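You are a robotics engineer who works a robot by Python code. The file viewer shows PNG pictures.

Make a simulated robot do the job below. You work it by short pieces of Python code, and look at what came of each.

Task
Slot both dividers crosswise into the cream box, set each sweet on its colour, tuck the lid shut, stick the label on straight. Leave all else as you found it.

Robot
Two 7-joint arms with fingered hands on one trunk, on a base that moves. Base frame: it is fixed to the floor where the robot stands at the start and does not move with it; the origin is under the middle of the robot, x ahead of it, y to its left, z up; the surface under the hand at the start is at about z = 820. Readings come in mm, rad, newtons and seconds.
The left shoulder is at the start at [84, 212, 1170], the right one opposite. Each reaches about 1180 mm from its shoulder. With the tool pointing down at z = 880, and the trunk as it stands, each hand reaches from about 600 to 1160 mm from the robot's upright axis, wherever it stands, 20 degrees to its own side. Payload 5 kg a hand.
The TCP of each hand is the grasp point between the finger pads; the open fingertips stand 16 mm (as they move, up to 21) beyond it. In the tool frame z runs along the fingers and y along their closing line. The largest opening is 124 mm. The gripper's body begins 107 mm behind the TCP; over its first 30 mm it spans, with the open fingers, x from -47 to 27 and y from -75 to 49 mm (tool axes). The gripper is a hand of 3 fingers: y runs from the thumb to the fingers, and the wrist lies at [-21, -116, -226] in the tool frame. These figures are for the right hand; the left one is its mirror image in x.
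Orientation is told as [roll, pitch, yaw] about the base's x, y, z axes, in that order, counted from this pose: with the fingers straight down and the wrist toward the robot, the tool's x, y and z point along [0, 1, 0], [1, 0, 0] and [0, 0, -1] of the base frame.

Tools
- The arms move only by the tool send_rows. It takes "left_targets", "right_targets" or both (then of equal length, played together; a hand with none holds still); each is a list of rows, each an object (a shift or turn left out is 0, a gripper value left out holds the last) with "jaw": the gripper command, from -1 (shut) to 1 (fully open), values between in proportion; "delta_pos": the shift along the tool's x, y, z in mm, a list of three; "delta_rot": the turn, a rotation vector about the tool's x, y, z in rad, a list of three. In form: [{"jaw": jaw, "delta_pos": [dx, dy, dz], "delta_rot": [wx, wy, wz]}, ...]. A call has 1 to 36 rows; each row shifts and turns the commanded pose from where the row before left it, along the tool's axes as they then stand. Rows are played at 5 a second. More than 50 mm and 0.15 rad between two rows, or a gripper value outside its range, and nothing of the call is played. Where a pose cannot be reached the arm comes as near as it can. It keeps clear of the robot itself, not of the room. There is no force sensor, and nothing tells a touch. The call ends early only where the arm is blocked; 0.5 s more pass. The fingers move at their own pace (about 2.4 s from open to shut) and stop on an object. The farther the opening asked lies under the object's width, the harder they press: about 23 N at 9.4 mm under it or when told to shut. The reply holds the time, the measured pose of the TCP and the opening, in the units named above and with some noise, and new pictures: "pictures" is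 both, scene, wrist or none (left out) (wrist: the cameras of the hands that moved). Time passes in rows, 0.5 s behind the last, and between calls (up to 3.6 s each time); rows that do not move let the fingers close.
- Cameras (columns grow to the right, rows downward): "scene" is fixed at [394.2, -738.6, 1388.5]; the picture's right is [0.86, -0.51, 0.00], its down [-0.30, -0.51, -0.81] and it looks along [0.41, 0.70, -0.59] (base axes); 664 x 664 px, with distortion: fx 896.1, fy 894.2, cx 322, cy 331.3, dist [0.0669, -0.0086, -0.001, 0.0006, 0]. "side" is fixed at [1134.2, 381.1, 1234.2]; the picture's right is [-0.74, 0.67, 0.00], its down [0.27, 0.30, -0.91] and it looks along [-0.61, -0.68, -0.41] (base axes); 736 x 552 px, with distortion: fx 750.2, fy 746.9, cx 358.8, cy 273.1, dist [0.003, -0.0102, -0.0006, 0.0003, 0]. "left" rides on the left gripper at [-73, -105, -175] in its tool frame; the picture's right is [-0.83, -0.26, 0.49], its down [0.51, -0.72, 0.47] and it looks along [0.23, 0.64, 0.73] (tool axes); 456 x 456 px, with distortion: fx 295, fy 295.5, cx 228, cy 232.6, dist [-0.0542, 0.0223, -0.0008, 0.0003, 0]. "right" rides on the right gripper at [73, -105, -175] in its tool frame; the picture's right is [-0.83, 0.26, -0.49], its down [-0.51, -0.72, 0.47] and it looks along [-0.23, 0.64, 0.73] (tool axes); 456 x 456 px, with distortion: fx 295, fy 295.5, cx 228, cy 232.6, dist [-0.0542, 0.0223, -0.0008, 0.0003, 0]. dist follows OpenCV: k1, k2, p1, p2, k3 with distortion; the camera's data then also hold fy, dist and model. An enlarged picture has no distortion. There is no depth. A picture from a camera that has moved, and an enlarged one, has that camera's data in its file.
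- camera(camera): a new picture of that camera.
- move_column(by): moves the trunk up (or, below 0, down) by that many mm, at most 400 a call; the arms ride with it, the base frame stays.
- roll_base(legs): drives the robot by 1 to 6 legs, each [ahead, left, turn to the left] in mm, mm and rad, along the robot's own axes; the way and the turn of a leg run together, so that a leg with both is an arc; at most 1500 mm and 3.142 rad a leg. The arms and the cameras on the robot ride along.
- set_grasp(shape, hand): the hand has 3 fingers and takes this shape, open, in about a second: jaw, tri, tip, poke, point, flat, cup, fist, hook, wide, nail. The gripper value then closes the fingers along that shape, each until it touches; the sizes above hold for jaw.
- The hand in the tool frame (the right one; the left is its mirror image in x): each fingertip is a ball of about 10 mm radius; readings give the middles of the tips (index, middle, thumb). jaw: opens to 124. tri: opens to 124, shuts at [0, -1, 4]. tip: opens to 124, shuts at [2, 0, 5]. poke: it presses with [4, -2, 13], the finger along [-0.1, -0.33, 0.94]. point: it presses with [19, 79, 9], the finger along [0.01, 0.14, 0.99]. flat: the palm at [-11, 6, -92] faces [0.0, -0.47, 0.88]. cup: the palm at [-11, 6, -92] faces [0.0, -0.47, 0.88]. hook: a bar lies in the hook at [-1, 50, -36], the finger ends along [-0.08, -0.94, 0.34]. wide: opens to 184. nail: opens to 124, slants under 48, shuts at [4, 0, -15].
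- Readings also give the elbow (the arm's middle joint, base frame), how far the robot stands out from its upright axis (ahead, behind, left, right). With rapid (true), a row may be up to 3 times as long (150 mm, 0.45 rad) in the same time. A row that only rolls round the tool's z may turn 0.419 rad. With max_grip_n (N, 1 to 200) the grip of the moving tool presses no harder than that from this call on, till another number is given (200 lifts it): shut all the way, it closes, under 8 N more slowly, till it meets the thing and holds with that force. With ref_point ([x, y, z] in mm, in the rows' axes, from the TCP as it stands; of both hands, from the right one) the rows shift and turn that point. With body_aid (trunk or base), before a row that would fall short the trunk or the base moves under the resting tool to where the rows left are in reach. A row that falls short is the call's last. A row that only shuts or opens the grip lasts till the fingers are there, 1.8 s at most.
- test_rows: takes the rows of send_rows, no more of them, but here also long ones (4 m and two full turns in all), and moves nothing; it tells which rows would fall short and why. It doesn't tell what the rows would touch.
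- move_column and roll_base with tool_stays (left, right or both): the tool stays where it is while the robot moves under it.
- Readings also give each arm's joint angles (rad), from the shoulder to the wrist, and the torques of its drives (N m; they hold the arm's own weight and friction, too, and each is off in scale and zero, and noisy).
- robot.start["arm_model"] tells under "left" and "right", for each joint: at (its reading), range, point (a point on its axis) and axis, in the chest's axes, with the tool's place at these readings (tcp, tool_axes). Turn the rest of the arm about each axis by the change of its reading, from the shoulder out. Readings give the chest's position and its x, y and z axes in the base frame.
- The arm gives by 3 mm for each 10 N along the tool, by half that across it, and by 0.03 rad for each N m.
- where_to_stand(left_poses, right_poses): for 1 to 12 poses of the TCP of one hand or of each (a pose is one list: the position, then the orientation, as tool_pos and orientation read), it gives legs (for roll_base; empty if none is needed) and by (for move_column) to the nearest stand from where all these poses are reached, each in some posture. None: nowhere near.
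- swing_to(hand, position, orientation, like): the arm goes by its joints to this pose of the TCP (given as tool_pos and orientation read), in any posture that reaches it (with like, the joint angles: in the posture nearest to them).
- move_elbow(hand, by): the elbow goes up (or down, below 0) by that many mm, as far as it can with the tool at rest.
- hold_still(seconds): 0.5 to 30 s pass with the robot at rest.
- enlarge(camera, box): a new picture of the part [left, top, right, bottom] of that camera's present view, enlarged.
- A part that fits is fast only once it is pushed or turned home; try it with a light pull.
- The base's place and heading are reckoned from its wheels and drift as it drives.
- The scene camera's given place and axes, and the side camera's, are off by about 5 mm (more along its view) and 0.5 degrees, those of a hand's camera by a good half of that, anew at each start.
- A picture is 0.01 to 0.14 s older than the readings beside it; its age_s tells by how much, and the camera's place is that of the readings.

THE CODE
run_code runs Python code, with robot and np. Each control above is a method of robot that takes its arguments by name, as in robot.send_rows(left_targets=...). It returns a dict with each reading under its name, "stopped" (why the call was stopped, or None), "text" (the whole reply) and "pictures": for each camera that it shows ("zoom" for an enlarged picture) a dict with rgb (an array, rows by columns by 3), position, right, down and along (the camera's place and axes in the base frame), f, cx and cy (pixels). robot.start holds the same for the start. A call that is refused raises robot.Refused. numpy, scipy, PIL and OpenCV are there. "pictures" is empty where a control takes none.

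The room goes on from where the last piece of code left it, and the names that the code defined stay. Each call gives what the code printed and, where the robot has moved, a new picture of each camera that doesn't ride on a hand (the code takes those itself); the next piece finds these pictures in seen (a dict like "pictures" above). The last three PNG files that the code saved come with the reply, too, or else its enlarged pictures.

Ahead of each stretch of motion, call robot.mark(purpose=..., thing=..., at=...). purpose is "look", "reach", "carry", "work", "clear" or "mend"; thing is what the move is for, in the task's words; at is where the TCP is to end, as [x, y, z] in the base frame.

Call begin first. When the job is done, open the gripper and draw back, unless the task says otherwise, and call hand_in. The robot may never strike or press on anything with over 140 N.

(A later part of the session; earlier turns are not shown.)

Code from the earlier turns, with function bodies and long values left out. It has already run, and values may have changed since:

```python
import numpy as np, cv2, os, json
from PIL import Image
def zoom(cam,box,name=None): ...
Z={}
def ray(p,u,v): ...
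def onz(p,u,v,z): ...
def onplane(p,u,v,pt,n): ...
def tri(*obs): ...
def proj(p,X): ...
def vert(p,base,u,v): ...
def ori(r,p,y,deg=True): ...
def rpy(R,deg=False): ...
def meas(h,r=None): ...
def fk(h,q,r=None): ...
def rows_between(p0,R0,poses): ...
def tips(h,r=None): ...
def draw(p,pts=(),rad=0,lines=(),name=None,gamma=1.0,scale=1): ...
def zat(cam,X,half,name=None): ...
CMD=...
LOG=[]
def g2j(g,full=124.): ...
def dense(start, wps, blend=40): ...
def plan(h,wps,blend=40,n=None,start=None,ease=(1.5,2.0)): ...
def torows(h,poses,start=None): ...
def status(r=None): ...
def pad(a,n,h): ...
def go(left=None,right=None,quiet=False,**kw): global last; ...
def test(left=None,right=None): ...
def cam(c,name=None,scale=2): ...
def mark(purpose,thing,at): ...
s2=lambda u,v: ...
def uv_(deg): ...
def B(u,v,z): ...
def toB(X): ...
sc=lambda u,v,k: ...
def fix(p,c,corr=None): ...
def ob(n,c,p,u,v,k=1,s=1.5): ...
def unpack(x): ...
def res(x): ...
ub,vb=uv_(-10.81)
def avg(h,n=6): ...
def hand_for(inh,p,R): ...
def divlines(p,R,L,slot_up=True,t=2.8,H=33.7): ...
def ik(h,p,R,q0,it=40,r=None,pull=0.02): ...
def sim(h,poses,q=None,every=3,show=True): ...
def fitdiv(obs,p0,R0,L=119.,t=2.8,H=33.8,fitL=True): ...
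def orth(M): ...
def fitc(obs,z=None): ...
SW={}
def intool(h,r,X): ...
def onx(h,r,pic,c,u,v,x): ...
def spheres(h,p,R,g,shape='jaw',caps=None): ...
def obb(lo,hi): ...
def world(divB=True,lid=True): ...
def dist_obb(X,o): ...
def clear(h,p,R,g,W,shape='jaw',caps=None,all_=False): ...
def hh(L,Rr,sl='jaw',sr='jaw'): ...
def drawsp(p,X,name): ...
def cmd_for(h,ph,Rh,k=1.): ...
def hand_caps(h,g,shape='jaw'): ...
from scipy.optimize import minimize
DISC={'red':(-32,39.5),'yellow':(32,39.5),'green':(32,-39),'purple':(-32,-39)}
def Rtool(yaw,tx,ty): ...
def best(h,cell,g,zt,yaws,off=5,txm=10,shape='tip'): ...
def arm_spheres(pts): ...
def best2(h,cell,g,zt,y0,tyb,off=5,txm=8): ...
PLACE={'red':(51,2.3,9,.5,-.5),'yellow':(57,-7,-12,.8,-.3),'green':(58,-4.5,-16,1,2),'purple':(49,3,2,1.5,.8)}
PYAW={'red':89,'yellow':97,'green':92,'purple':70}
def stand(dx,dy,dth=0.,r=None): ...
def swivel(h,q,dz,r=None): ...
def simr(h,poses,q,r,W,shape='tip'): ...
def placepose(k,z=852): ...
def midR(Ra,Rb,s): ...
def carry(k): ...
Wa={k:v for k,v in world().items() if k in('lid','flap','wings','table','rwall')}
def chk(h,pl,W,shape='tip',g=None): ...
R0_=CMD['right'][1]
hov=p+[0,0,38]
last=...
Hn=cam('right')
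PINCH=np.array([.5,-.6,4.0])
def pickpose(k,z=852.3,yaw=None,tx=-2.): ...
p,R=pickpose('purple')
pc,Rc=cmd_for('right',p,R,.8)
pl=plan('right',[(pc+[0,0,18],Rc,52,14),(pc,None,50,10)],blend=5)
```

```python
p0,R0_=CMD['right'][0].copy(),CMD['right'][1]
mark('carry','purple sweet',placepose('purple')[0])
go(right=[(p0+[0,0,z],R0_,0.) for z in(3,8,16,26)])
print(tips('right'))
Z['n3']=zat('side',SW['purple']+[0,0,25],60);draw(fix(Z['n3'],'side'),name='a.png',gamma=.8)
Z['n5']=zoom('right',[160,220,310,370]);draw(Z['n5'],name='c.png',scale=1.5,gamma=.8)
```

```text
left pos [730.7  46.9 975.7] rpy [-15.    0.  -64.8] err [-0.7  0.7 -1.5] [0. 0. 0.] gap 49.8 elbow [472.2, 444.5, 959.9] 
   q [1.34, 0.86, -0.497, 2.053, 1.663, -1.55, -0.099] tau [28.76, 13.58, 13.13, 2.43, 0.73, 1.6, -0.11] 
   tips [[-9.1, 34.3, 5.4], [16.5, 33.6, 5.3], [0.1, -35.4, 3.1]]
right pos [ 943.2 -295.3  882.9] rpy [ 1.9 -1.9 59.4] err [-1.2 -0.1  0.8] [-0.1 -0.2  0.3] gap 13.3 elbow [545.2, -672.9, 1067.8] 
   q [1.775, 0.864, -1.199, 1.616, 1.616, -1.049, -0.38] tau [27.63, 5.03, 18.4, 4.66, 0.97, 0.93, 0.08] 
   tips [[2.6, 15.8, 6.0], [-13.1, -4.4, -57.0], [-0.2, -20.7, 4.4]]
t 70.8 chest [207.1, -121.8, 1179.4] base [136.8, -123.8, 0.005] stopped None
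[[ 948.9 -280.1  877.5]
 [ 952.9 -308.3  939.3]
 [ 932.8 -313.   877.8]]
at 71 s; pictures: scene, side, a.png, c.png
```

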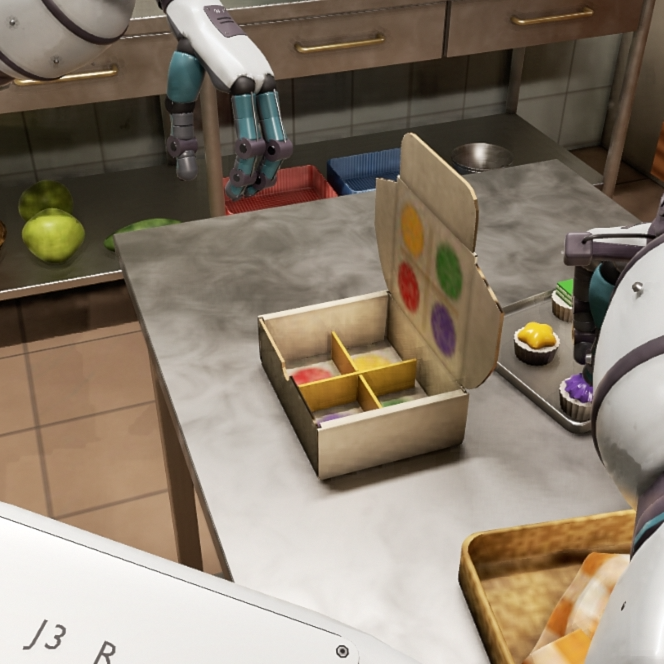

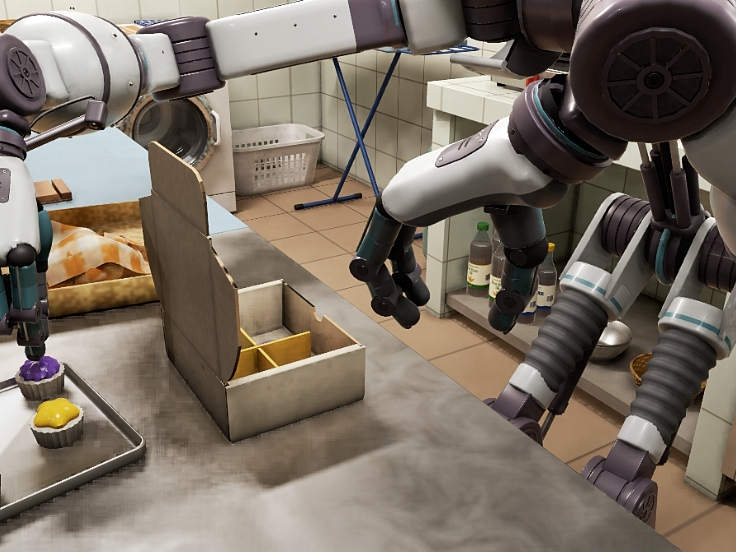

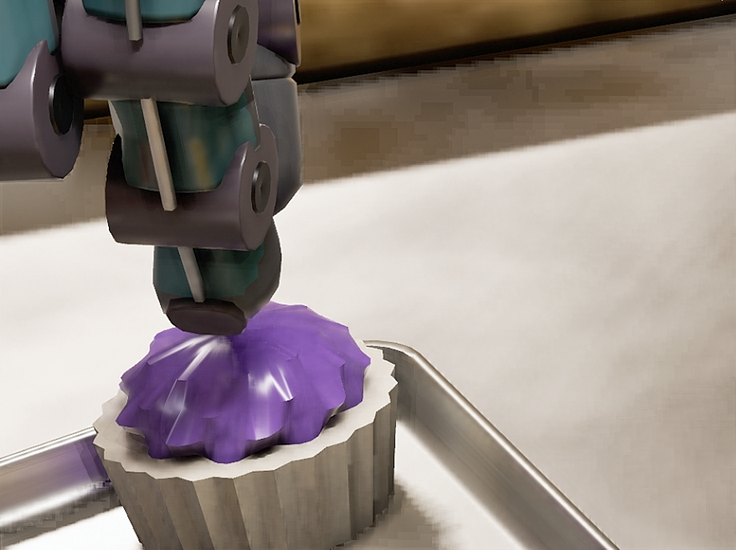

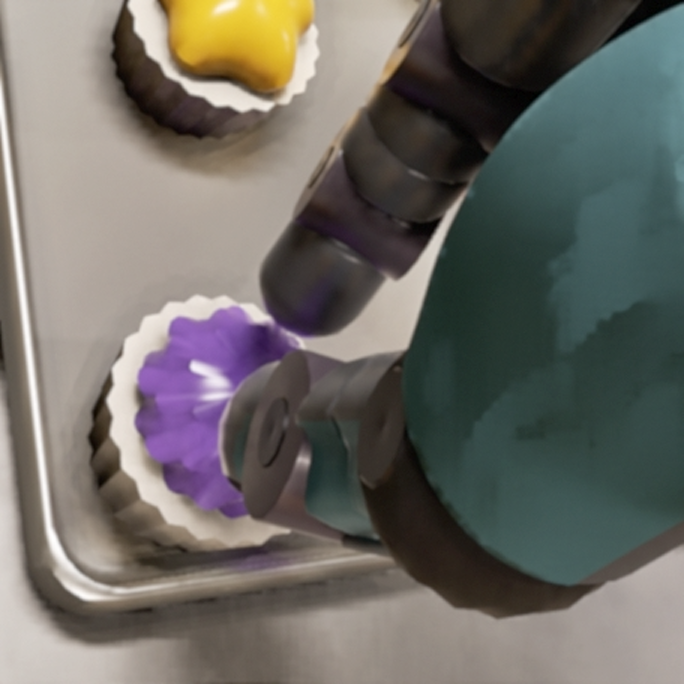

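```python
W=world();del W['floor'],W['table']
def best3(h,cell,g,zt,y0,tyb,off=6,txb=(-12,12)):
    X0,nm=spheres(h,np.zeros(3),np.eye(3),g,'tip');X0[:,:3]-=PINCH*[1 if h=='right' else -1,1,1]
    def cl(x,full=False):
        R=Rtool(*x[:3]);X=X0.copy();X[:,:3]=X0[:,:3]@R.T+B(DISC[cell][0]+x[3],DISC[cell][1]+x[4],zt)
        ds={k:dist_obb(X,o) for k,o in W.items()}
        if full: return sorted([(round(float(d.min()),1),k,nm[d.argmin()]) for k,d in ds.items()])[:5]
        m=np.array([d.min() for d in ds.values()]);return np.log(np.exp(-m*1.5).sum())/1.5+0.002*x[2]**2+.01*(x[3]**2+x[4]**2)
    out=[]
    for y in y0:
        s=minimize(cl,[y,0,np.mean(tyb),0,0],method='SLSQP',bounds=[(y-20,y+20),txb,tyb,(-off,off),(-off,off)],options={'eps':.05,'maxiter':200})
        out.append((s.fun,s.x))
    out.sort(key=lambda a:a[0]);return out[0][1],cl(out[0][1],True)
for cell in ('purple','red','yellow','green'):
    for zt in(850,855,860,865):
        x,c=best3('right',cell,48,zt,[45,60,80],(-25,15));print(cell,zt,x,c)
for y0 in([-50],[130]):
  for zt in(850,855,860):
    x,c=best3('right','purple',48,zt,y0,(-25,25));print('purple',zt,x,c)
Z['n5']=zoom('right',[160,220,310,370]);draw(Z['n5'],name='c.png',scale=1.5,gamma=.8)
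```

```text
purple 850 [48.7  0.8  2.9  2.1  1.6] [(-2.5, 'B', 'itip'), (-2.5, 'front', 'tip'), (-2.5, 'rwall', 'tip'), (-2.3, 'A', 'itip'), (38.7, 'lid', 'palm2')]
purple 855 [48.3  9.2  3.1 -0.  -0.5] [(-1.6, 'B', 'itip'), (-1.3, 'front', 'tip'), (-1.3, 'rwall', 'tip'), (-1.2, 'A', 'itip'), (31.7, 'lid', 'palm2')]
purple 860 [48.8 11.8  2.8 -1.2 -2.1] [(1.0, 'B', 'itip'), (1.1, 'rwall', 'ttip'), (1.2, 'A', 'itip'), (1.2, 'front', 'ttip'), (30.8, 'lid', 'palm2')]
purple 865 [49.4 12.   1.3 -0.8 -1.8] [(2.1, 'B', 'itip'), (2.2, 'rwall', 'ttip'), (2.3, 'A', 'itip'), (2.3, 'front', 'ttip'), (32.1, 'lid', 'palm2')]
red 850 [50.5  2.3 10.3 -0.  -0.2] [(-1.0, 'B', 'ttip'), (-0.9, 'lwall', 'idip'), (-0.8, 'A', 'idip'), (-0.7, 'front', 'tip'), (30.3, 'lid', 'palm2')]
red 855 [49.8  4.5 15.  -0.7 -1.1] [(0.3, 'B', 'ttip'), (0.4, 'lwall', 'idip'), (0.5, 'A', 'itip'), (0.6, 'front', 'tip'), (23.5, 'lid', 'palm2')]
red 860 [48.6 10.8 12.7 -2.2 -4.2] [(2.1, 'B', 'ttip'), (2.2, 'A', 'itip'), (2.2, 'lwall', 'imid'), (2.3, 'front', 'ttip'), (21.8, 'lid', 'palm2')]
red 865 [50.5  9.2 15.  -1.1 -6. ] [(3.7, 'lwall', 'idip'), (4.1, 'A', 'itip'), (4.2, 'B', 'ttip'), (4.2, 'front', 'ttip'), (19.7, 'lid', 'palm2')]
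yellow 850 [ 55.5  -6.3 -12.8   1.8  -0.8] [(-4.3, 'A', 'ttip'), (-4.3, 'B', 'ttip'), (-4.3, 'lwall', 'idip'), (-3.5, 'lid', 'mpip'), (-3.5, 'wings', 'mpip')]
yellow 855 [ 55.5  -7.3 -12.1   0.9  -1.3] [(-3.4, 'A', 'ttip'), (-3.4, 'B', 'ttip'), (-3.4, 'lwall', 'idip'), (-2.5, 'lid', 'mpip'), (-2.5, 'wings', 'mpip')]
yellow 860 [ 53.4  -7.4 -14.8   0.8  -2.4] [(-2.3, 'B', 'ttip'), (-2.2, 'A', 'ttip'), (-2.2, 'lwall', 'idip'), (-1.5, 'lid', 'mpip'), (-1.5, 'wings', 'mpip')]
yellow 865 [ 51.3   3.6 -19.   -6.   -6. ] [(-0.2, 'lwall', 'idip'), (0.2, 'A', 'ttip'), (0.6, 'lid', 'mpip'), (0.6, 'wings', 'mpip'), (2.1, 'B', 'ttip')]
green 850 [ 54.   -4.2 -20.9   4.3  -0.2] [(-3.5, 'A', 'ttip'), (-3.5, 'B', 'itip'), (-3.5, 'rwall', 'tip'), (-2.5, 'lid', 'mpip'), (-2.5, 'wings', 'mpip')]
green 855 [ 52.7  -2.3 -24.9   3.5  -0.9] [(-2.0, 'A', 'ttip'), (-1.8, 'B', 'itip'), (-1.7, 'rwall', 'tip'), (-1.0, 'lid', 'mpip'), (-1.0, 'wings', 'mpip')]
green 860 [ 52.8  -1.2 -25.    1.6   0.1] [(-0.4, 'A', 'ttip'), (-0.3, 'B', 'itip'), (-0.3, 'rwall', 'tip'), (0.3, 'lid', 'mpip'), (0.3, 'wings', 'mpip')]
green 865 [ 53.6   7.4 -25.   -6.   -2. ] [(2.1, 'A', 'ttip'), (2.2, 'B', 'itip'), (2.5, 'rwall', 'ttip'), (2.8, 'lid', 'mpip'), (2.8, 'wings', 'mpip')]
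purple 850 [-52.5   0.1  -9.3  -0.8  -2.7] [(-1.2, 'rwall', 'idip'), (-1.1, 'B', 'ttip'), (-1.0, 'A', 'itip'), (-0.8, 'front', 'tip'), (52.2, 'lid', 'ipip')]
purple 855 [-52.5   4.2 -11.4  -1.4  -0.5] [(0.2, 'B', 'ttip'), (0.3, 'A', 'itip'), (0.3, 'rwall', 'idip'), (0.6, 'front', 'tip'), (46.4, 'lid', 'palm1')]
purple 860 [-51.3   8.6 -10.5  -2.3   1.9] [(1.9, 'B', 'ttip'), (2.0, 'A', 'itip'), (2.0, 'rwall', 'idip'), (2.2, 'front', 'ttip'), (44.1, 'lid', 'palm1')]
purple 850 [130.1  -2.8  -3.9   0.7   3.3] [(-2.9, 'rwall', 'tmid'), (-2.6, 'A', 'ttip'), (-2.5, 'B', 'itip'), (-2.5, 'front', 'imid'), (-1.1, 'flap', 'wrist')]
purple 855 [130.3  -0.4  -4.7   1.7   3.3] [(-2.5, 'rwall', 'tip'), (-2.1, 'B', 'itip'), (-2.1, 'front', 'imid'), (-1.8, 'A', 'ttip'), (-1.1, 'flap', 'wrist')]
purple 860 [127.6  12.   -0.7   6.   -1.7] [(0.7, 'rwall', 'ttip'), (0.8, 'B', 'itip'), (0.8, 'front', 'imid'), (1.9, 'A', 'ttip'), (1.9, 'flap', 'wrist')]
at 71 s; pictures: c.png
```

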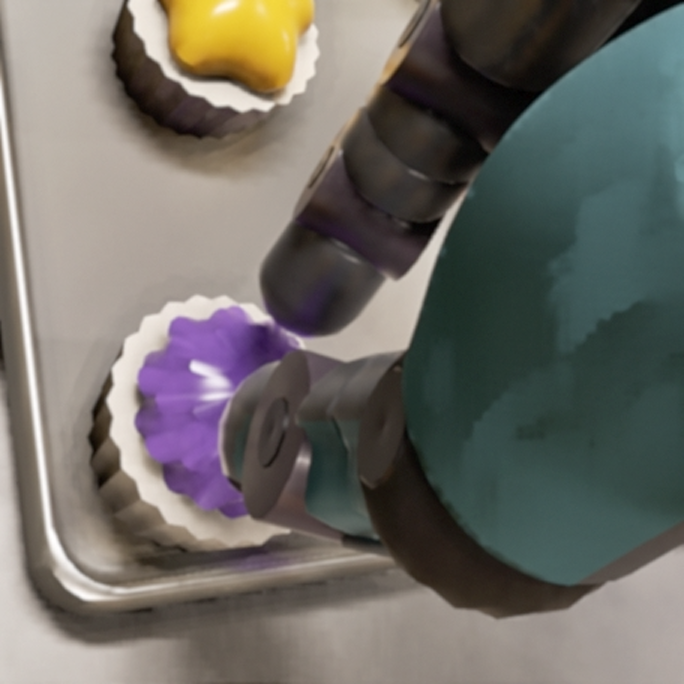

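```python
p,R=pickpose('purple',846.3);pc,Rc=cmd_for('right',p,R,.8)
p0=CMD['right'][0].copy()
pl=[(p0,Rc,30.),(p0+[0,0,-1],Rc,45.),(p0+[0,0,-3],Rc,55.),(p0+[0,0,-6],Rc,55.)]
pl+=plan('right',[(pc,Rc,54,9)],start=list(pl[-1]),ease=(.5,2))
mark('mend','purple sweet',pc)
go(right=pl+[(pc,Rc,0.)]*3,max_grip_n=5)
print(tips('right'))
Z['n3']=zat('side',SW['purple']+[0,0,15],60);draw(fix(Z['n3'],'side'),name='a.png',gamma=.8)
Z['n5']=zoom('right',[160,220,310,370]);draw(Z['n5'],name='c.png',scale=1.5,gamma=.8)
```

```text
left pos [730.7  46.8 975.7] rpy [-15.    0.  -64.8] err [-0.7  0.6 -1.5] [0. 0. 0.] gap 49.8 elbow [472.2, 444.5, 959.9] 
   q [1.34, 0.86, -0.497, 2.053, 1.663, -1.55, -0.099] tau [29.63, 13.68, 11.77, 1.92, 0.73, 1.56, -0.19] 
   tips [[-9.1, 34.3, 5.4], [16.5, 33.6, 5.3], [0.1, -35.4, 3.1]]
right pos [ 943.  -296.5  851.4] rpy [ 2.5 -2.3 58.8] err [-1.  -1.4  1.7] [ 0.4  0.  -0.1] gap 40.0 elbow [541.5, -675.0, 1054.2] 
   q [1.742, 0.864, -1.22, 1.604, 1.614, -0.997, -0.4] tau [27.39, 5.67, 18.68, 5.0, 0.92, 1.08, 0.09] 
   tips [[0.7, 28.5, 5.1], [-12.1, -3.7, -65.0], [0.4, -31.8, 4.4]]
t 74.8 chest [207.1, -121.8, 1179.5] base [136.8, -123.8, 0.005] stopped None
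[[ 957.1 -271.5  847.5]
 [ 952.4 -309.6  915.6]
 [ 926.1 -323.2  845.7]]
at 75 s; pictures: scene, side, a.png, c.png
```

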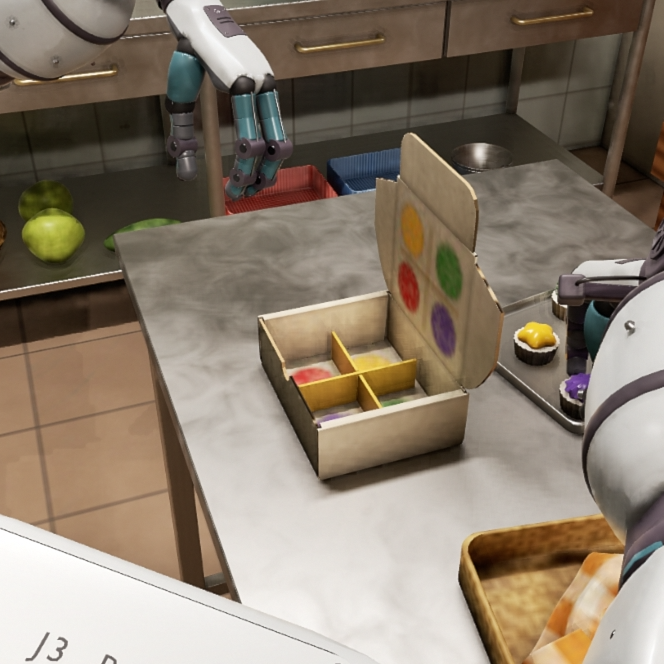

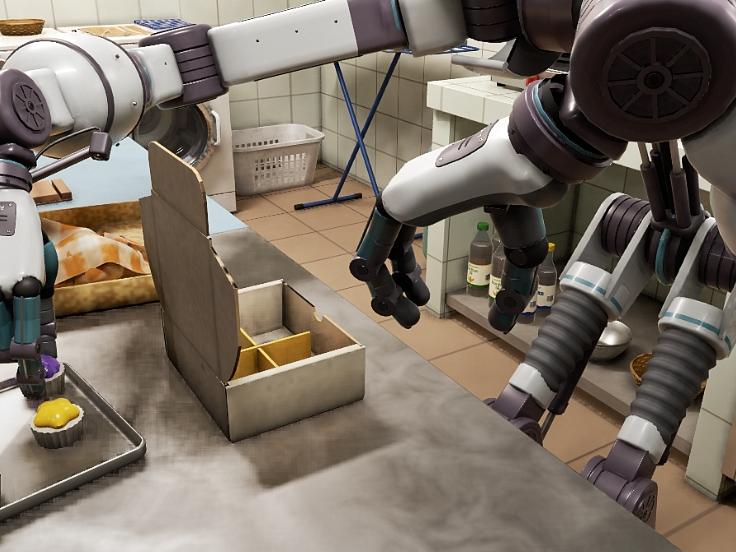

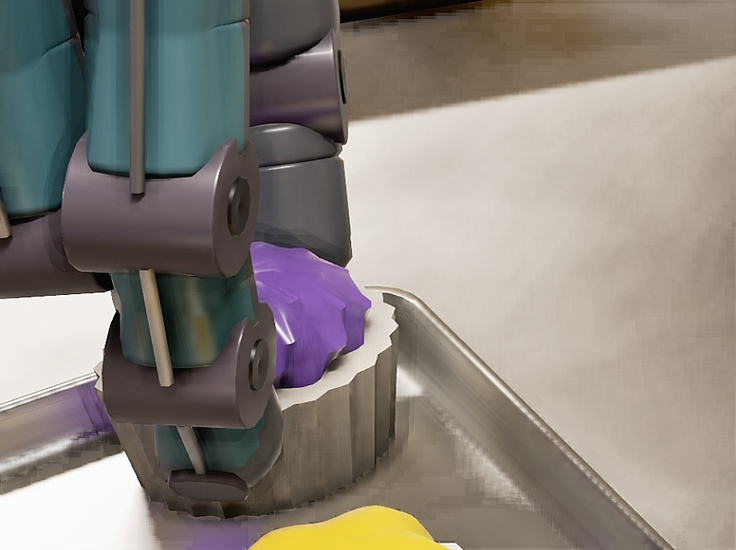

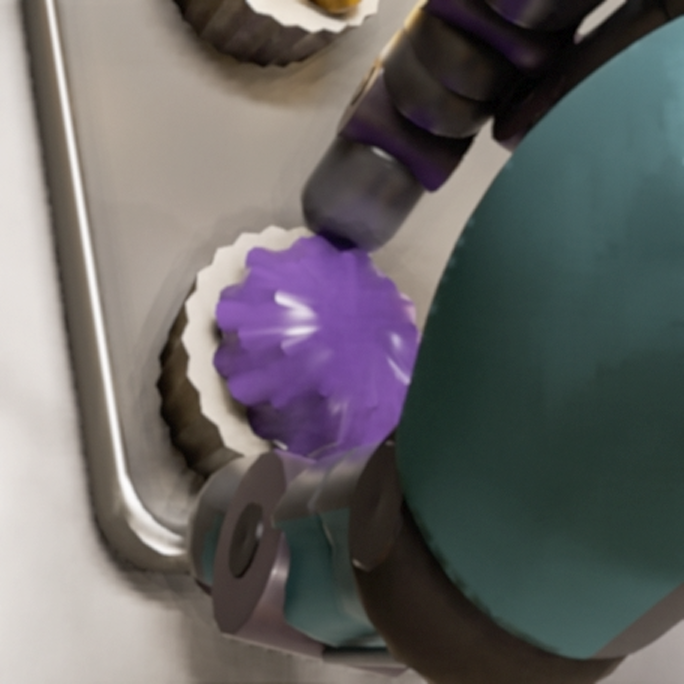

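```python
PLACE['purple']=(49,3,2,1.2,1.0)
def lift_check(k,g0):
    p0,R0_=CMD['right'][0].copy(),CMD['right'][1]
    mark('carry',k+' sweet',placepose(k,849)[0])
    go(right=[(p0+[0,0,z],R0_,0.) for z in(3,9,19)],quiet=True)
    print('gap',last['right_finger_gap'],tips('right')[[0,2]])
    return abs(last['right_finger_gap']-g0)<2.5
def carry_plan(k,zh):
    p,R=CMD['right'][0],CMD['right'][1];p2,R2=placepose(k,zh)
    top=np.r_[p[:2],922]
    w=[(top,R,0,25),(B(165,-200,938),midR(R,R2,.25),0,42),(B(5,-205,940),midR(R,R2,.8),0,42),(np.r_[p2[:2],932]-4*ub,R2,0,36),(p2,R2,0,16)]
    return plan('right',w,blend=[30,50,50,20])
if lift_check('purple',40):
    pl=carry_plan('purple',885);chk('right',pl,{**Wa,**W},g=41);r=test(right=pl)
    if 'every row is in reach' in r['text']:
        go(right=pl);print([toB(x) for x in tips('right')])
        Z['n3']=zoom('side',[205,250,365,370],'a.png');Z['n4']=zoom('scene',[260,320,440,500],'b.png')
        Z['n5']=zoom('right',[100,170,360,430]);draw(Z['n5'],name='c.png',scale=2,gamma=.8)
```

```text
gap 32.8 [[ 952.6 -274.6  865.6]
 [ 927.4 -316.6  864.8]]
at 76 s; pictures: scene, side
```

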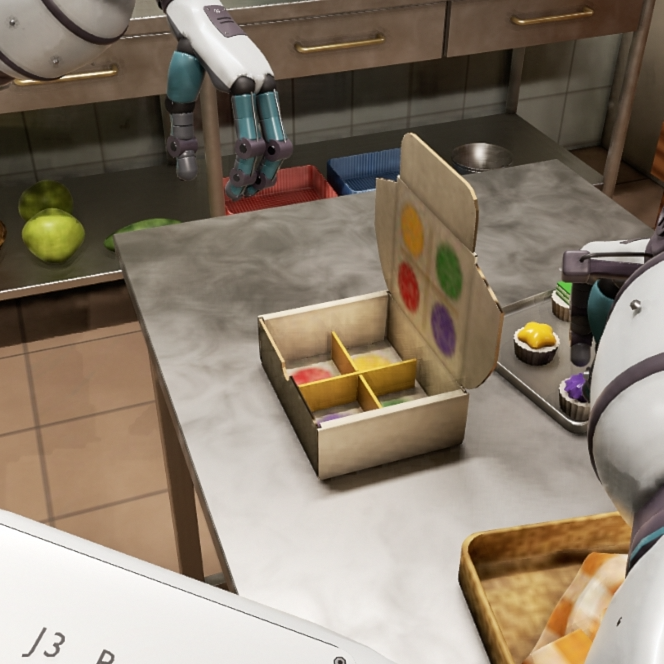

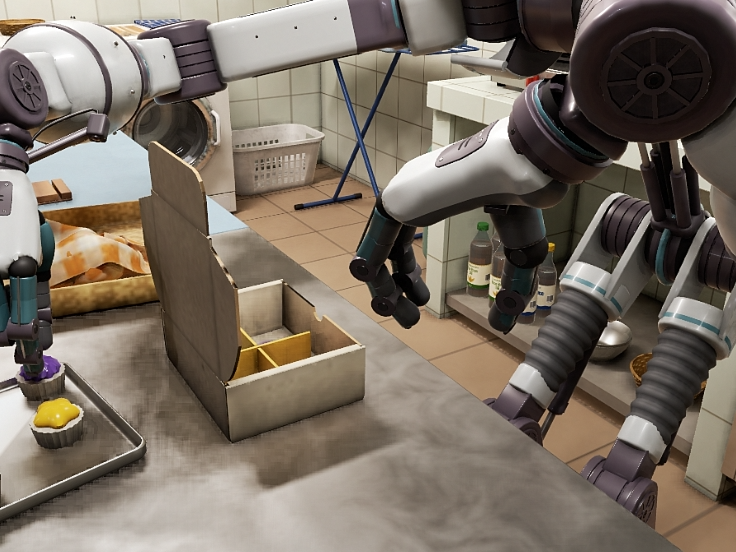

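```python
for r_ in LOG[-6:]: print(r_['t'],r_['right_finger_gap'],r_['right_fingertips'],r_['right_tool_pos'],r_['right_joint torques'])
print(LOG[-2]['text'])
Z['n6']=zoom('side',[0,345,150,457]);Image.fromarray(np.vstack([Z['t3']['rgb'][:330,:450],Z['n6']['rgb'][:330,:450]])).resize((900,1320),Image.LANCZOS).save('a.png')
Z['n7']=zoom('right',[160,220,310,370]);draw(fix(Z['n7'],'right'),lines=[(SW['purple']+23*np.array([np.cos(a),np.sin(a),0]),SW['purple']+23*np.array([np.cos(a+.3),np.sin(a+.3),0])) for a in np.arange(0,6.3,.3)],name='c.png',scale=2,gamma=.8)
```

```text
65.1 55.1 [[0.5, 36.5, 5.2], [-13.2, -4.2, -57.5], [0.5, -38.1, 3.0]] [941.2, -295.4, 893.4] [28.11, 8.5, 15.91, 9.71, 0.81, 0.94, 0.09]
66.5 55.1 [[0.5, 36.5, 5.2], [-13.2, -4.2, -57.5], [0.5, -38.1, 3.0]] [941.2, -295.3, 893.9] [28.08, 4.8, 18.17, 4.02, 0.91, 1.06, 0.03]
69.4 28.1 [[1.9, 21.9, 5.6], [-12.2, -5.6, -63.9], [0.2, -25.8, 3.8]] [942.8, -296.0, 858.7] [26.67, 6.01, 17.22, 4.76, 0.78, 0.69, 0.14]
70.8 13.3 [[2.6, 15.8, 6.0], [-13.1, -4.4, -57.0], [-0.2, -20.7, 4.4]] [943.2, -295.3, 882.9] [27.63, 5.03, 18.4, 4.66, 0.97, 0.93, 0.08]
74.8 40.0 [[0.7, 28.5, 5.1], [-12.1, -3.7, -65.0], [0.4, -31.8, 4.4]] [943.0, -296.5, 851.4] [27.39, 5.67, 18.68, 5.0, 0.92, 1.08, 0.09]
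75.8 32.8 [[1.5, 23.5, 4.8], [-12.1, -3.7, -65.0], [1.2, -25.4, 3.6]] [941.7, -295.7, 869.4] [28.38, 5.64, 19.05, 5.01, 0.95, 0.96, 0.11]
t: 74.8
left_tool_pos: [730.7, 46.8, 975.7]
left_orientation: [-0.261, 0.0, -1.131]
left_finger_gap: 49.8
left_shape: jaw
left_fingertips: [[-9.1, 34.3, 5.4], [16.5, 33.6, 5.3], [0.1, -35.4, 3.1]]
left_joint angles: [1.34, 0.86, -0.497, 2.053, 1.663, -1.55, -0.099]
left_joint torques: [29.63, 13.68, 11.77, 1.92, 0.73, 1.56, -0.19]
left_elbow: [472.2, 444.5, 959.9]
right_tool_pos: [943.0, -296.5, 851.4]
right_orientation: [0.043, -0.041, 1.026]
right_finger_gap: 40.0
right_shape: tip
right_fingertips: [[0.7, 28.5, 5.1], [-12.1, -3.7, -65.0], [0.4, -31.8, 4.4]]
right_joint angles: [1.742, 0.864, -1.22, 1.604, 1.614, -0.997, -0.4]
right_joint torques: [27.39, 5.67, 18.68, 5.0, 0.92, 1.08, 0.09]
right_elbow: [541.5, -675.0, 1054.2]
right joints allow a turn about the tool's z of: [3.142, -2.618]
trunk travel left (down, up): [-363.0, 200.0]
robot x, y, heading: [136.8, -123.8, 0.005]
stands out: [857.0, 282.0, 660.0, 645.0]
chest position: [207.1, -121.8, 1179.5]
chest axes: [[0.8489, 0.0029, -0.5286], [-0.0034, 1.0, 0.0001], [0.5286, 0.0017, 0.8489]]
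at 77 s; pictures: a.png, c.png
```

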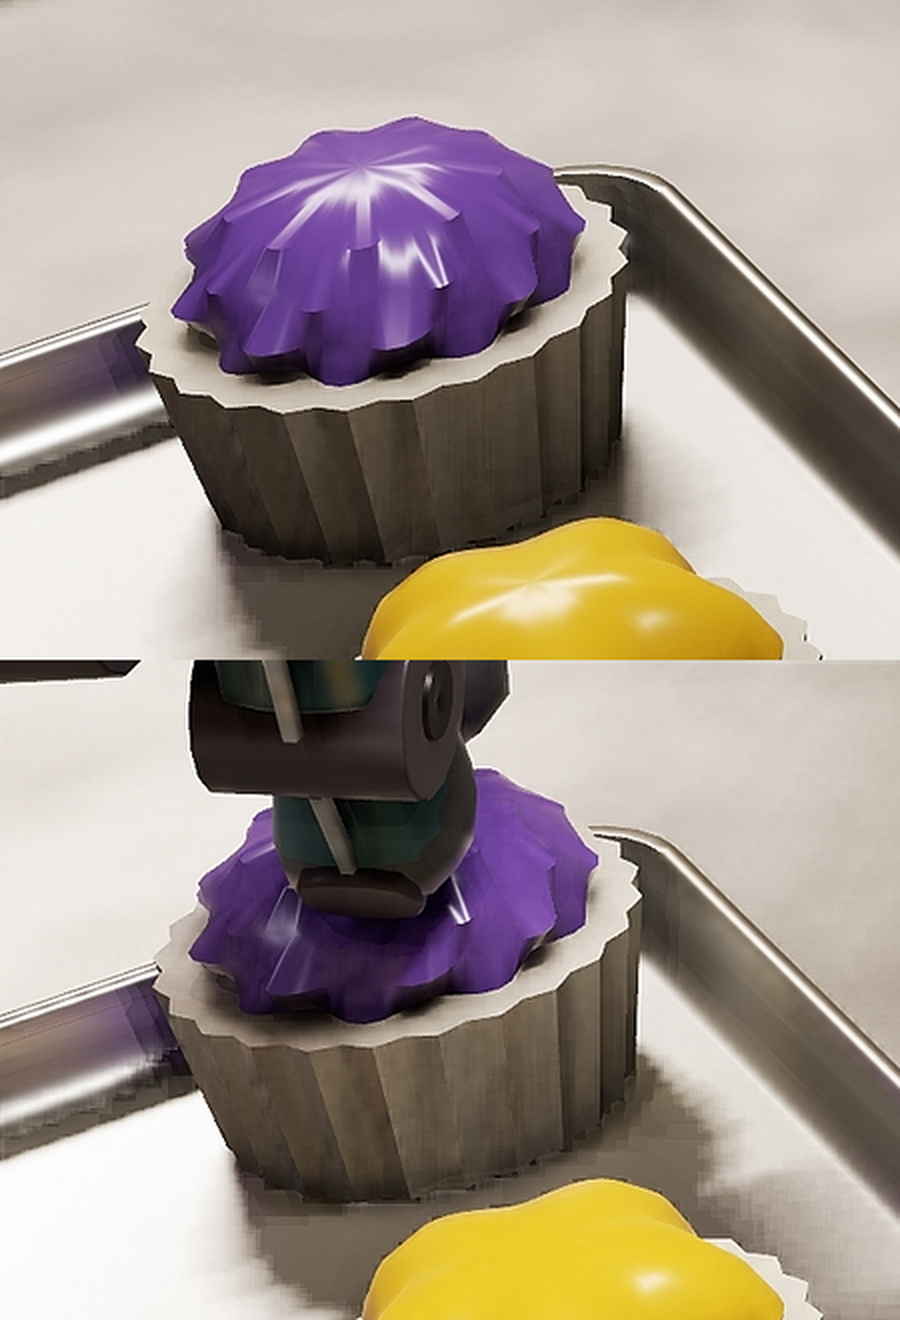

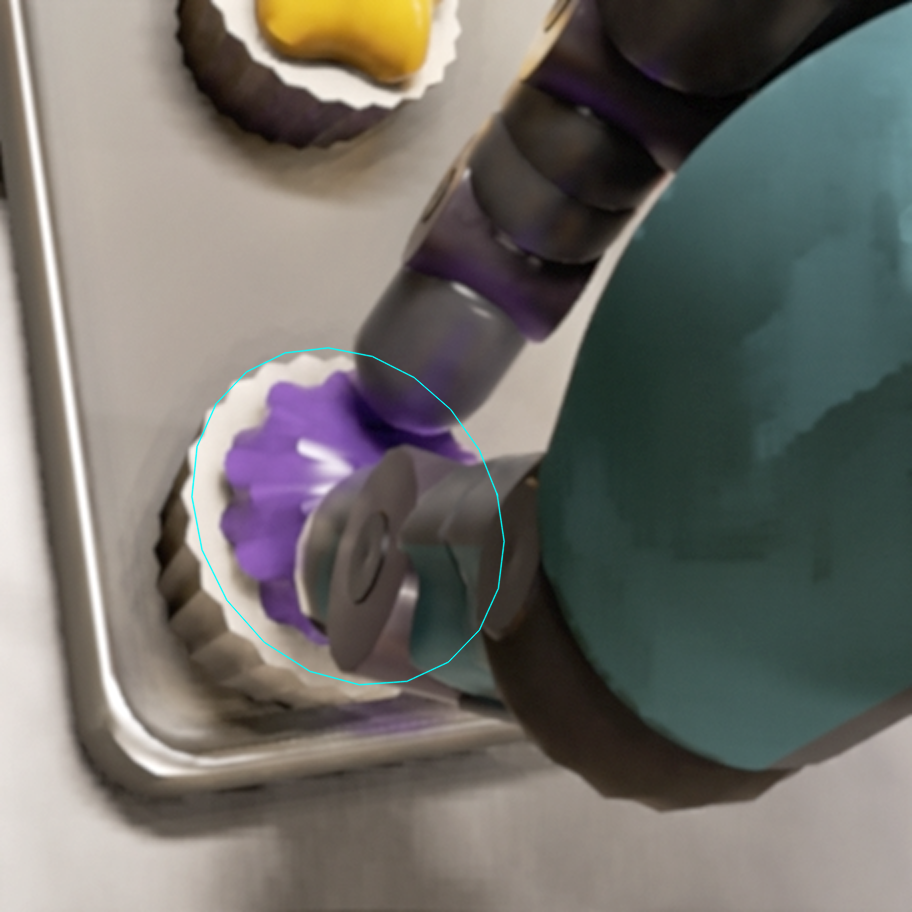

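```python
n6=fix(Z['n6'],'side')
x,e=fitc([(n6,[(u/2,(v-660)/2) for u,v in[(153,966),(153,992),(172,1016),(198,1036),(252,1043),(305,1047),(372,1047),(440,1032),(505,1014),(560,988),(605,952),(632,922),(641,893),(638,868),(620,842)]])],843.6);print(x,toB([x[0],x[1],843.6]))
SW['purple'][:2]=x[:2]
t3=fix(Z['t3'],'side');tr=fix(Z['tray'],'scene')
print('near edge (side)',[toB(onz(t3,u,v,832.5)) for u,v in[(345,103),(450,215),(560,325),(690,450)]])
print('near edge (scene)',[toB(onz(tr,u,v,832.5)) for u,v in[(60,380),(200,495),(300,582)]])
print('right edge (side)',[toB(onz(t3,u,v,832.5)) for u,v in[(0,179),(65,157),(290,86)]])
print('right edge (scene)',[toB(onz(tr,u,v,832.5)) for u,v in[(390,598),(520,540),(660,474)]])
print('left edge',[toB(onz(tr,u,v,832.5)) for u,v in[(80,175),(250,108)]],'far edge',[toB(onz(tr,u,v,832.5)) for u,v in[(410,85),(660,258)]])
print(tri((tr,345,605),(t3,318,88)))
draw(Z['t3'],name='a.png',scale=1.5)
```

```text
[ 939.5 -298.5   23.   845. ] [196.3 -84.5 843.6]
near edge (side) [array([ 166.1, -101.4,  832.5]), array([157.6, -46.5, 832.5]), array([149. ,   3. , 832.5]), array([139.3,  54.2, 832.5])]
near edge (scene) [array([150.7,  -6.6, 832.5]), array([161. , -62.2, 832.5]), array([ 166.9, -100.7,  832.5])]
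right edge (side) [array([ 232.2, -106.4,  832.5]), array([ 219.7, -108.6,  832.5]), array([ 174.6, -114.5,  832.5])]
right edge (scene) [array([ 184.7, -113.7,  832.5]), array([ 228.4, -106.1,  832.5]), array([278.6, -96.4, 832.5])]
left edge [array([204.6,  78.8, 832.5]), array([271.2,  92.8, 832.5])] far edge [array([324.3,  87. , 832.5]), array([339.3, -15.6, 832.5])]
(array([ 909.4, -320.9,  832.5]), [1.5, 1.5])
at 77 s; pictures: a.png
```

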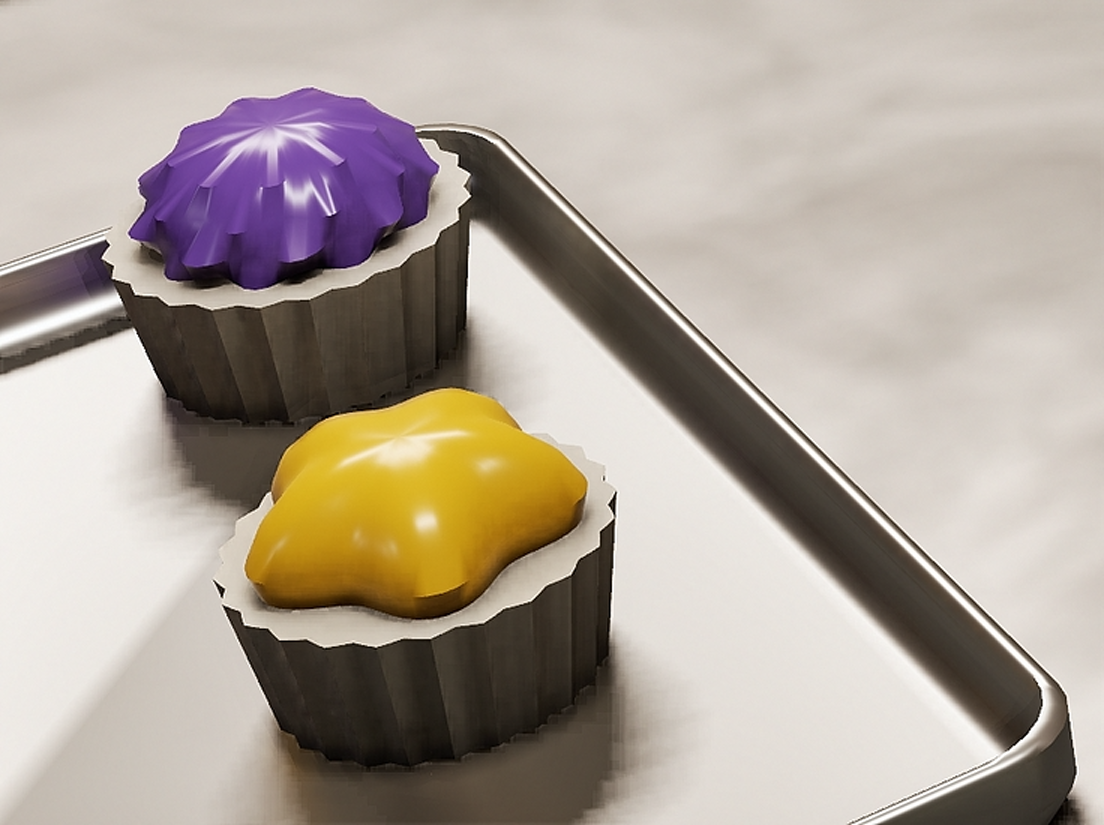

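```python
PYAW['red']=72;PLACE['red']=(50.5,2.3,6,0,-.3)
p,R=pickpose('red',841.3);pc,Rc=cmd_for('right',p,R,.8)
p0=CMD['right'][0].copy()
pl=plan('right',[(p0+[0,0,22],None,40,16),(pc+[0,0,46],Rc,57,35),(pc,None,56,12)],blend=[12,15])
chk('right',pl,Wa);r=test(right=pl)
if 'every row is in reach' in r['text']:
    mark('reach','red sweet',pc)
    go(right=pl,max_grip_n=8,quiet=True);print(last['t'],last['right_finger_gap'],tips('right')[[0,2]],SW['red'],last['right_joint torques'])
    Z['n5']=zoom('right',[160,220,310,370]);draw(Z['n5'],name='b.png',scale=1.5,gamma=.8)
    go(right=[(pc,Rc,0.)]*2);print(tips('right')[[0,2]])
    Z['n5']=zoom('right',[160,220,310,370]);draw(Z['n5'],name='c.png',scale=1.5,gamma=.8)
```

```text
hand [36, 42, 47, 51, 56, 56, 56, 45, 33, 21, 12, 10] (9.5, 'table', 'ttip') arm (88, 'basket', 11) ik err 0.0 margin 0.86 elbow [ 619. -579. 1048.]
12 rows: every row is in reach
right fingertips at the last pose, as now bent (base frame): [[1044.0, -255.0, 842.0], [1054.0, -282.0, 901.0], [1035.0, -280.0, 842.0]]
80.0 55.1 [[1059.5 -235.   842.1]
 [1023.  -301.4  841.9]] [1039.5 -267.2  843.6] [33.05, 3.48, 16.34, 6.37, 1.23, 0.61, 0.06]
left pos [730.8  46.9 975.7] rpy [-15.    0.  -64.8] err [-0.6  0.7 -1.5] [0. 0. 0.] gap 49.8 elbow [474.2, 443.1, 961.1] 
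   q [1.337, 0.86, -0.499, 2.053, 1.663, -1.548, -0.101] tau [28.96, 13.6, 12.38, 2.1, 0.71, 1.62, -0.11] 
   tips [[-9.1, 34.3, 5.4], [16.5, 33.6, 5.3], [0.1, -35.4, 3.1]]
right pos [1041.5 -267.8  846. ] rpy [ 5.9 -2.2 61.1] err [-0.9 -1.   1.3] [ 0.5 -0.2 -0. ] gap 38.5 elbow [619.8, -581.0, 1050.5] 
   q [1.792, 0.614, -1.187, 1.175, 1.719, -1.117, -0.632] tau [32.77, 3.05, 16.7, 6.96, 1.35, 0.7, 0.14] 
   tips [[0.8, 28.2, 5.5], [-12.1, -5.3, -66.4], [-0.3, -30.7, 2.8]]
t 81.8 chest [207.0, -120.4, 1180.5] base [136.8, -123.8, 0.005] stopped None
[[1054.  -242.3  841.7]
 [1026.8 -294.6  842. ]]
at 82 s; pictures: scene, side, b.png, c.png
```

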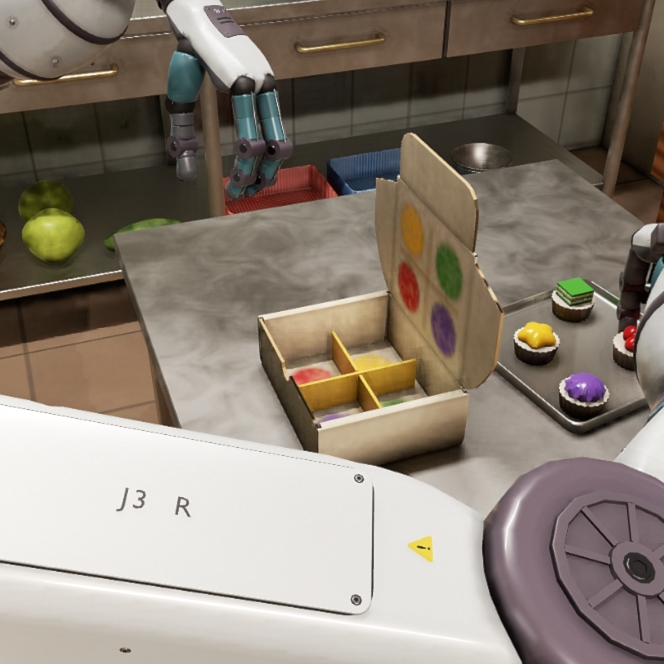

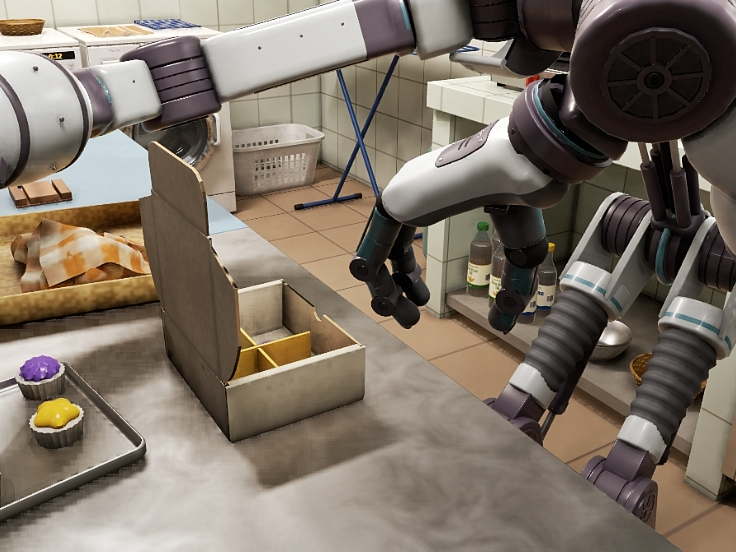

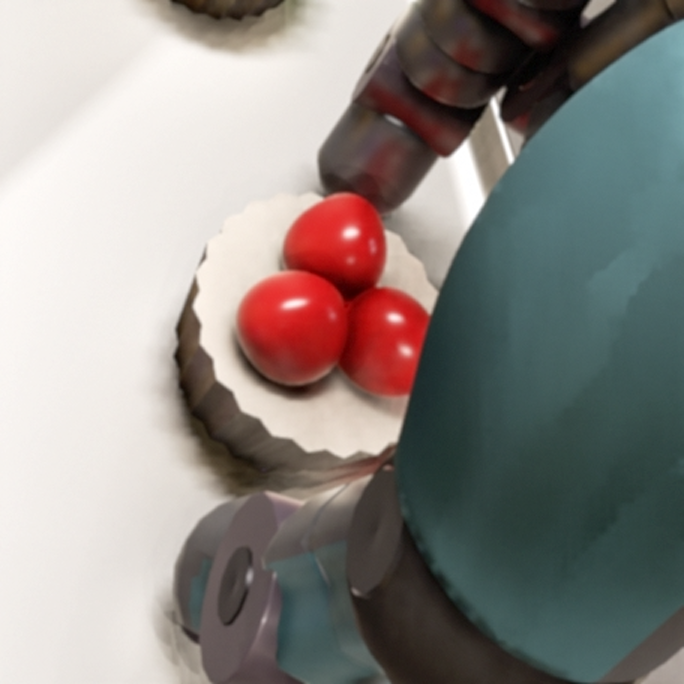

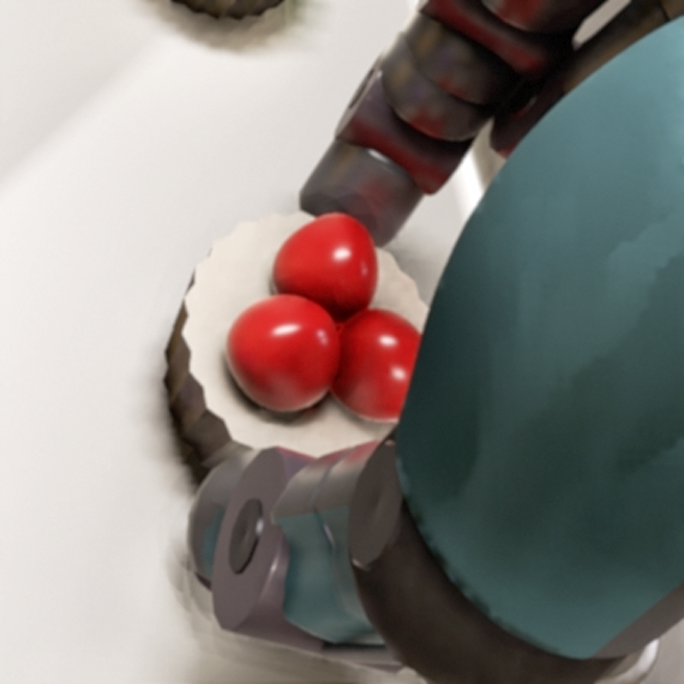

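```python
if lift_check('red',38.5):
    Z['n5']=zoom('right',[160,220,310,370]);draw(Z['n5'],name='b.png',scale=1.5,gamma=.8)
    pl=carry_plan('red',885);chk('right',pl,{**Wa,**W},g=40);r=test(right=pl)
    if 'every row is in reach' in r['text']:
        go(right=pl);print([toB(x) for x in tips('right')])
        Z['n3']=zoom('side',[205,250,385,385],'a.png');Z['n4']=zoom('scene',[250,290,430,470],'b.png')
        Z['n5']=zoom('right',[100,170,360,430]);draw(Z['n5'],name='c.png',scale=2,gamma=.8)
```

```text
gap 38.5 [[1054.2 -241.1  860.9]
 [1027.  -293.4  861.2]]
hand [37, 59, 81, 91, 87, 62, 40, 33, 34, 35, 29, 31, 15, 18, 20, 26, 31, 37, 28, 15, 8, 7] (7.2, 'lwall', 'itip') arm (89, 'flap', 21) ik err 0.0 margin 0.25 elbow [ 557. -656. 1050.]
22 rows: every row is in reach
right fingertips at the last pose, as now bent (base frame): [[759.0, -116.0, 884.0], [751.0, -150.0, 959.0], [715.0, -155.0, 888.0]]
left pos [730.7  47.  975.5] rpy [-15.    0.  -64.8] err [-0.7  0.8 -1.7] [0. 0. 0.] gap 49.8 elbow [471.8, 444.0, 958.3] 
   q [1.337, 0.86, -0.499, 2.053, 1.662, -1.548, -0.101] tau [29.15, 13.82, 12.57, 2.55, 0.82, 1.54, -0.07] 
   tips [[-9.1, 34.3, 5.4], [16.5, 33.6, 5.3], [0.1, -35.4, 3.1]]
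right pos [ 740.4 -134.3  889.1] rpy [ 6.4  2.2 39.8] err [0.7 0.1 0.2] [ 0.3  0.1 -0.1] gap 38.5 elbow [555.3, -657.0, 1053.9] 
   q [1.763, 0.819, -1.292, 2.218, 1.072, -1.187, 0.733] tau [23.67, 3.56, 16.55, 4.57, -0.36, 1.0, 0.22] 
   tips [[0.8, 28.2, 5.5], [-11.7, -2.5, -70.4], [-0.3, -30.7, 2.8]]
t 87.6 chest [206.9, -120.3, 1181.0] base [136.8, -123.7, 0.005] stopped None
[array([-13.5,  62. , 882.7]), array([-15. ,  27.2, 957.8]), array([-49.7,  15.7, 887.5])]
at 88 s; pictures: scene, side, a.png, b.png, c.png
```

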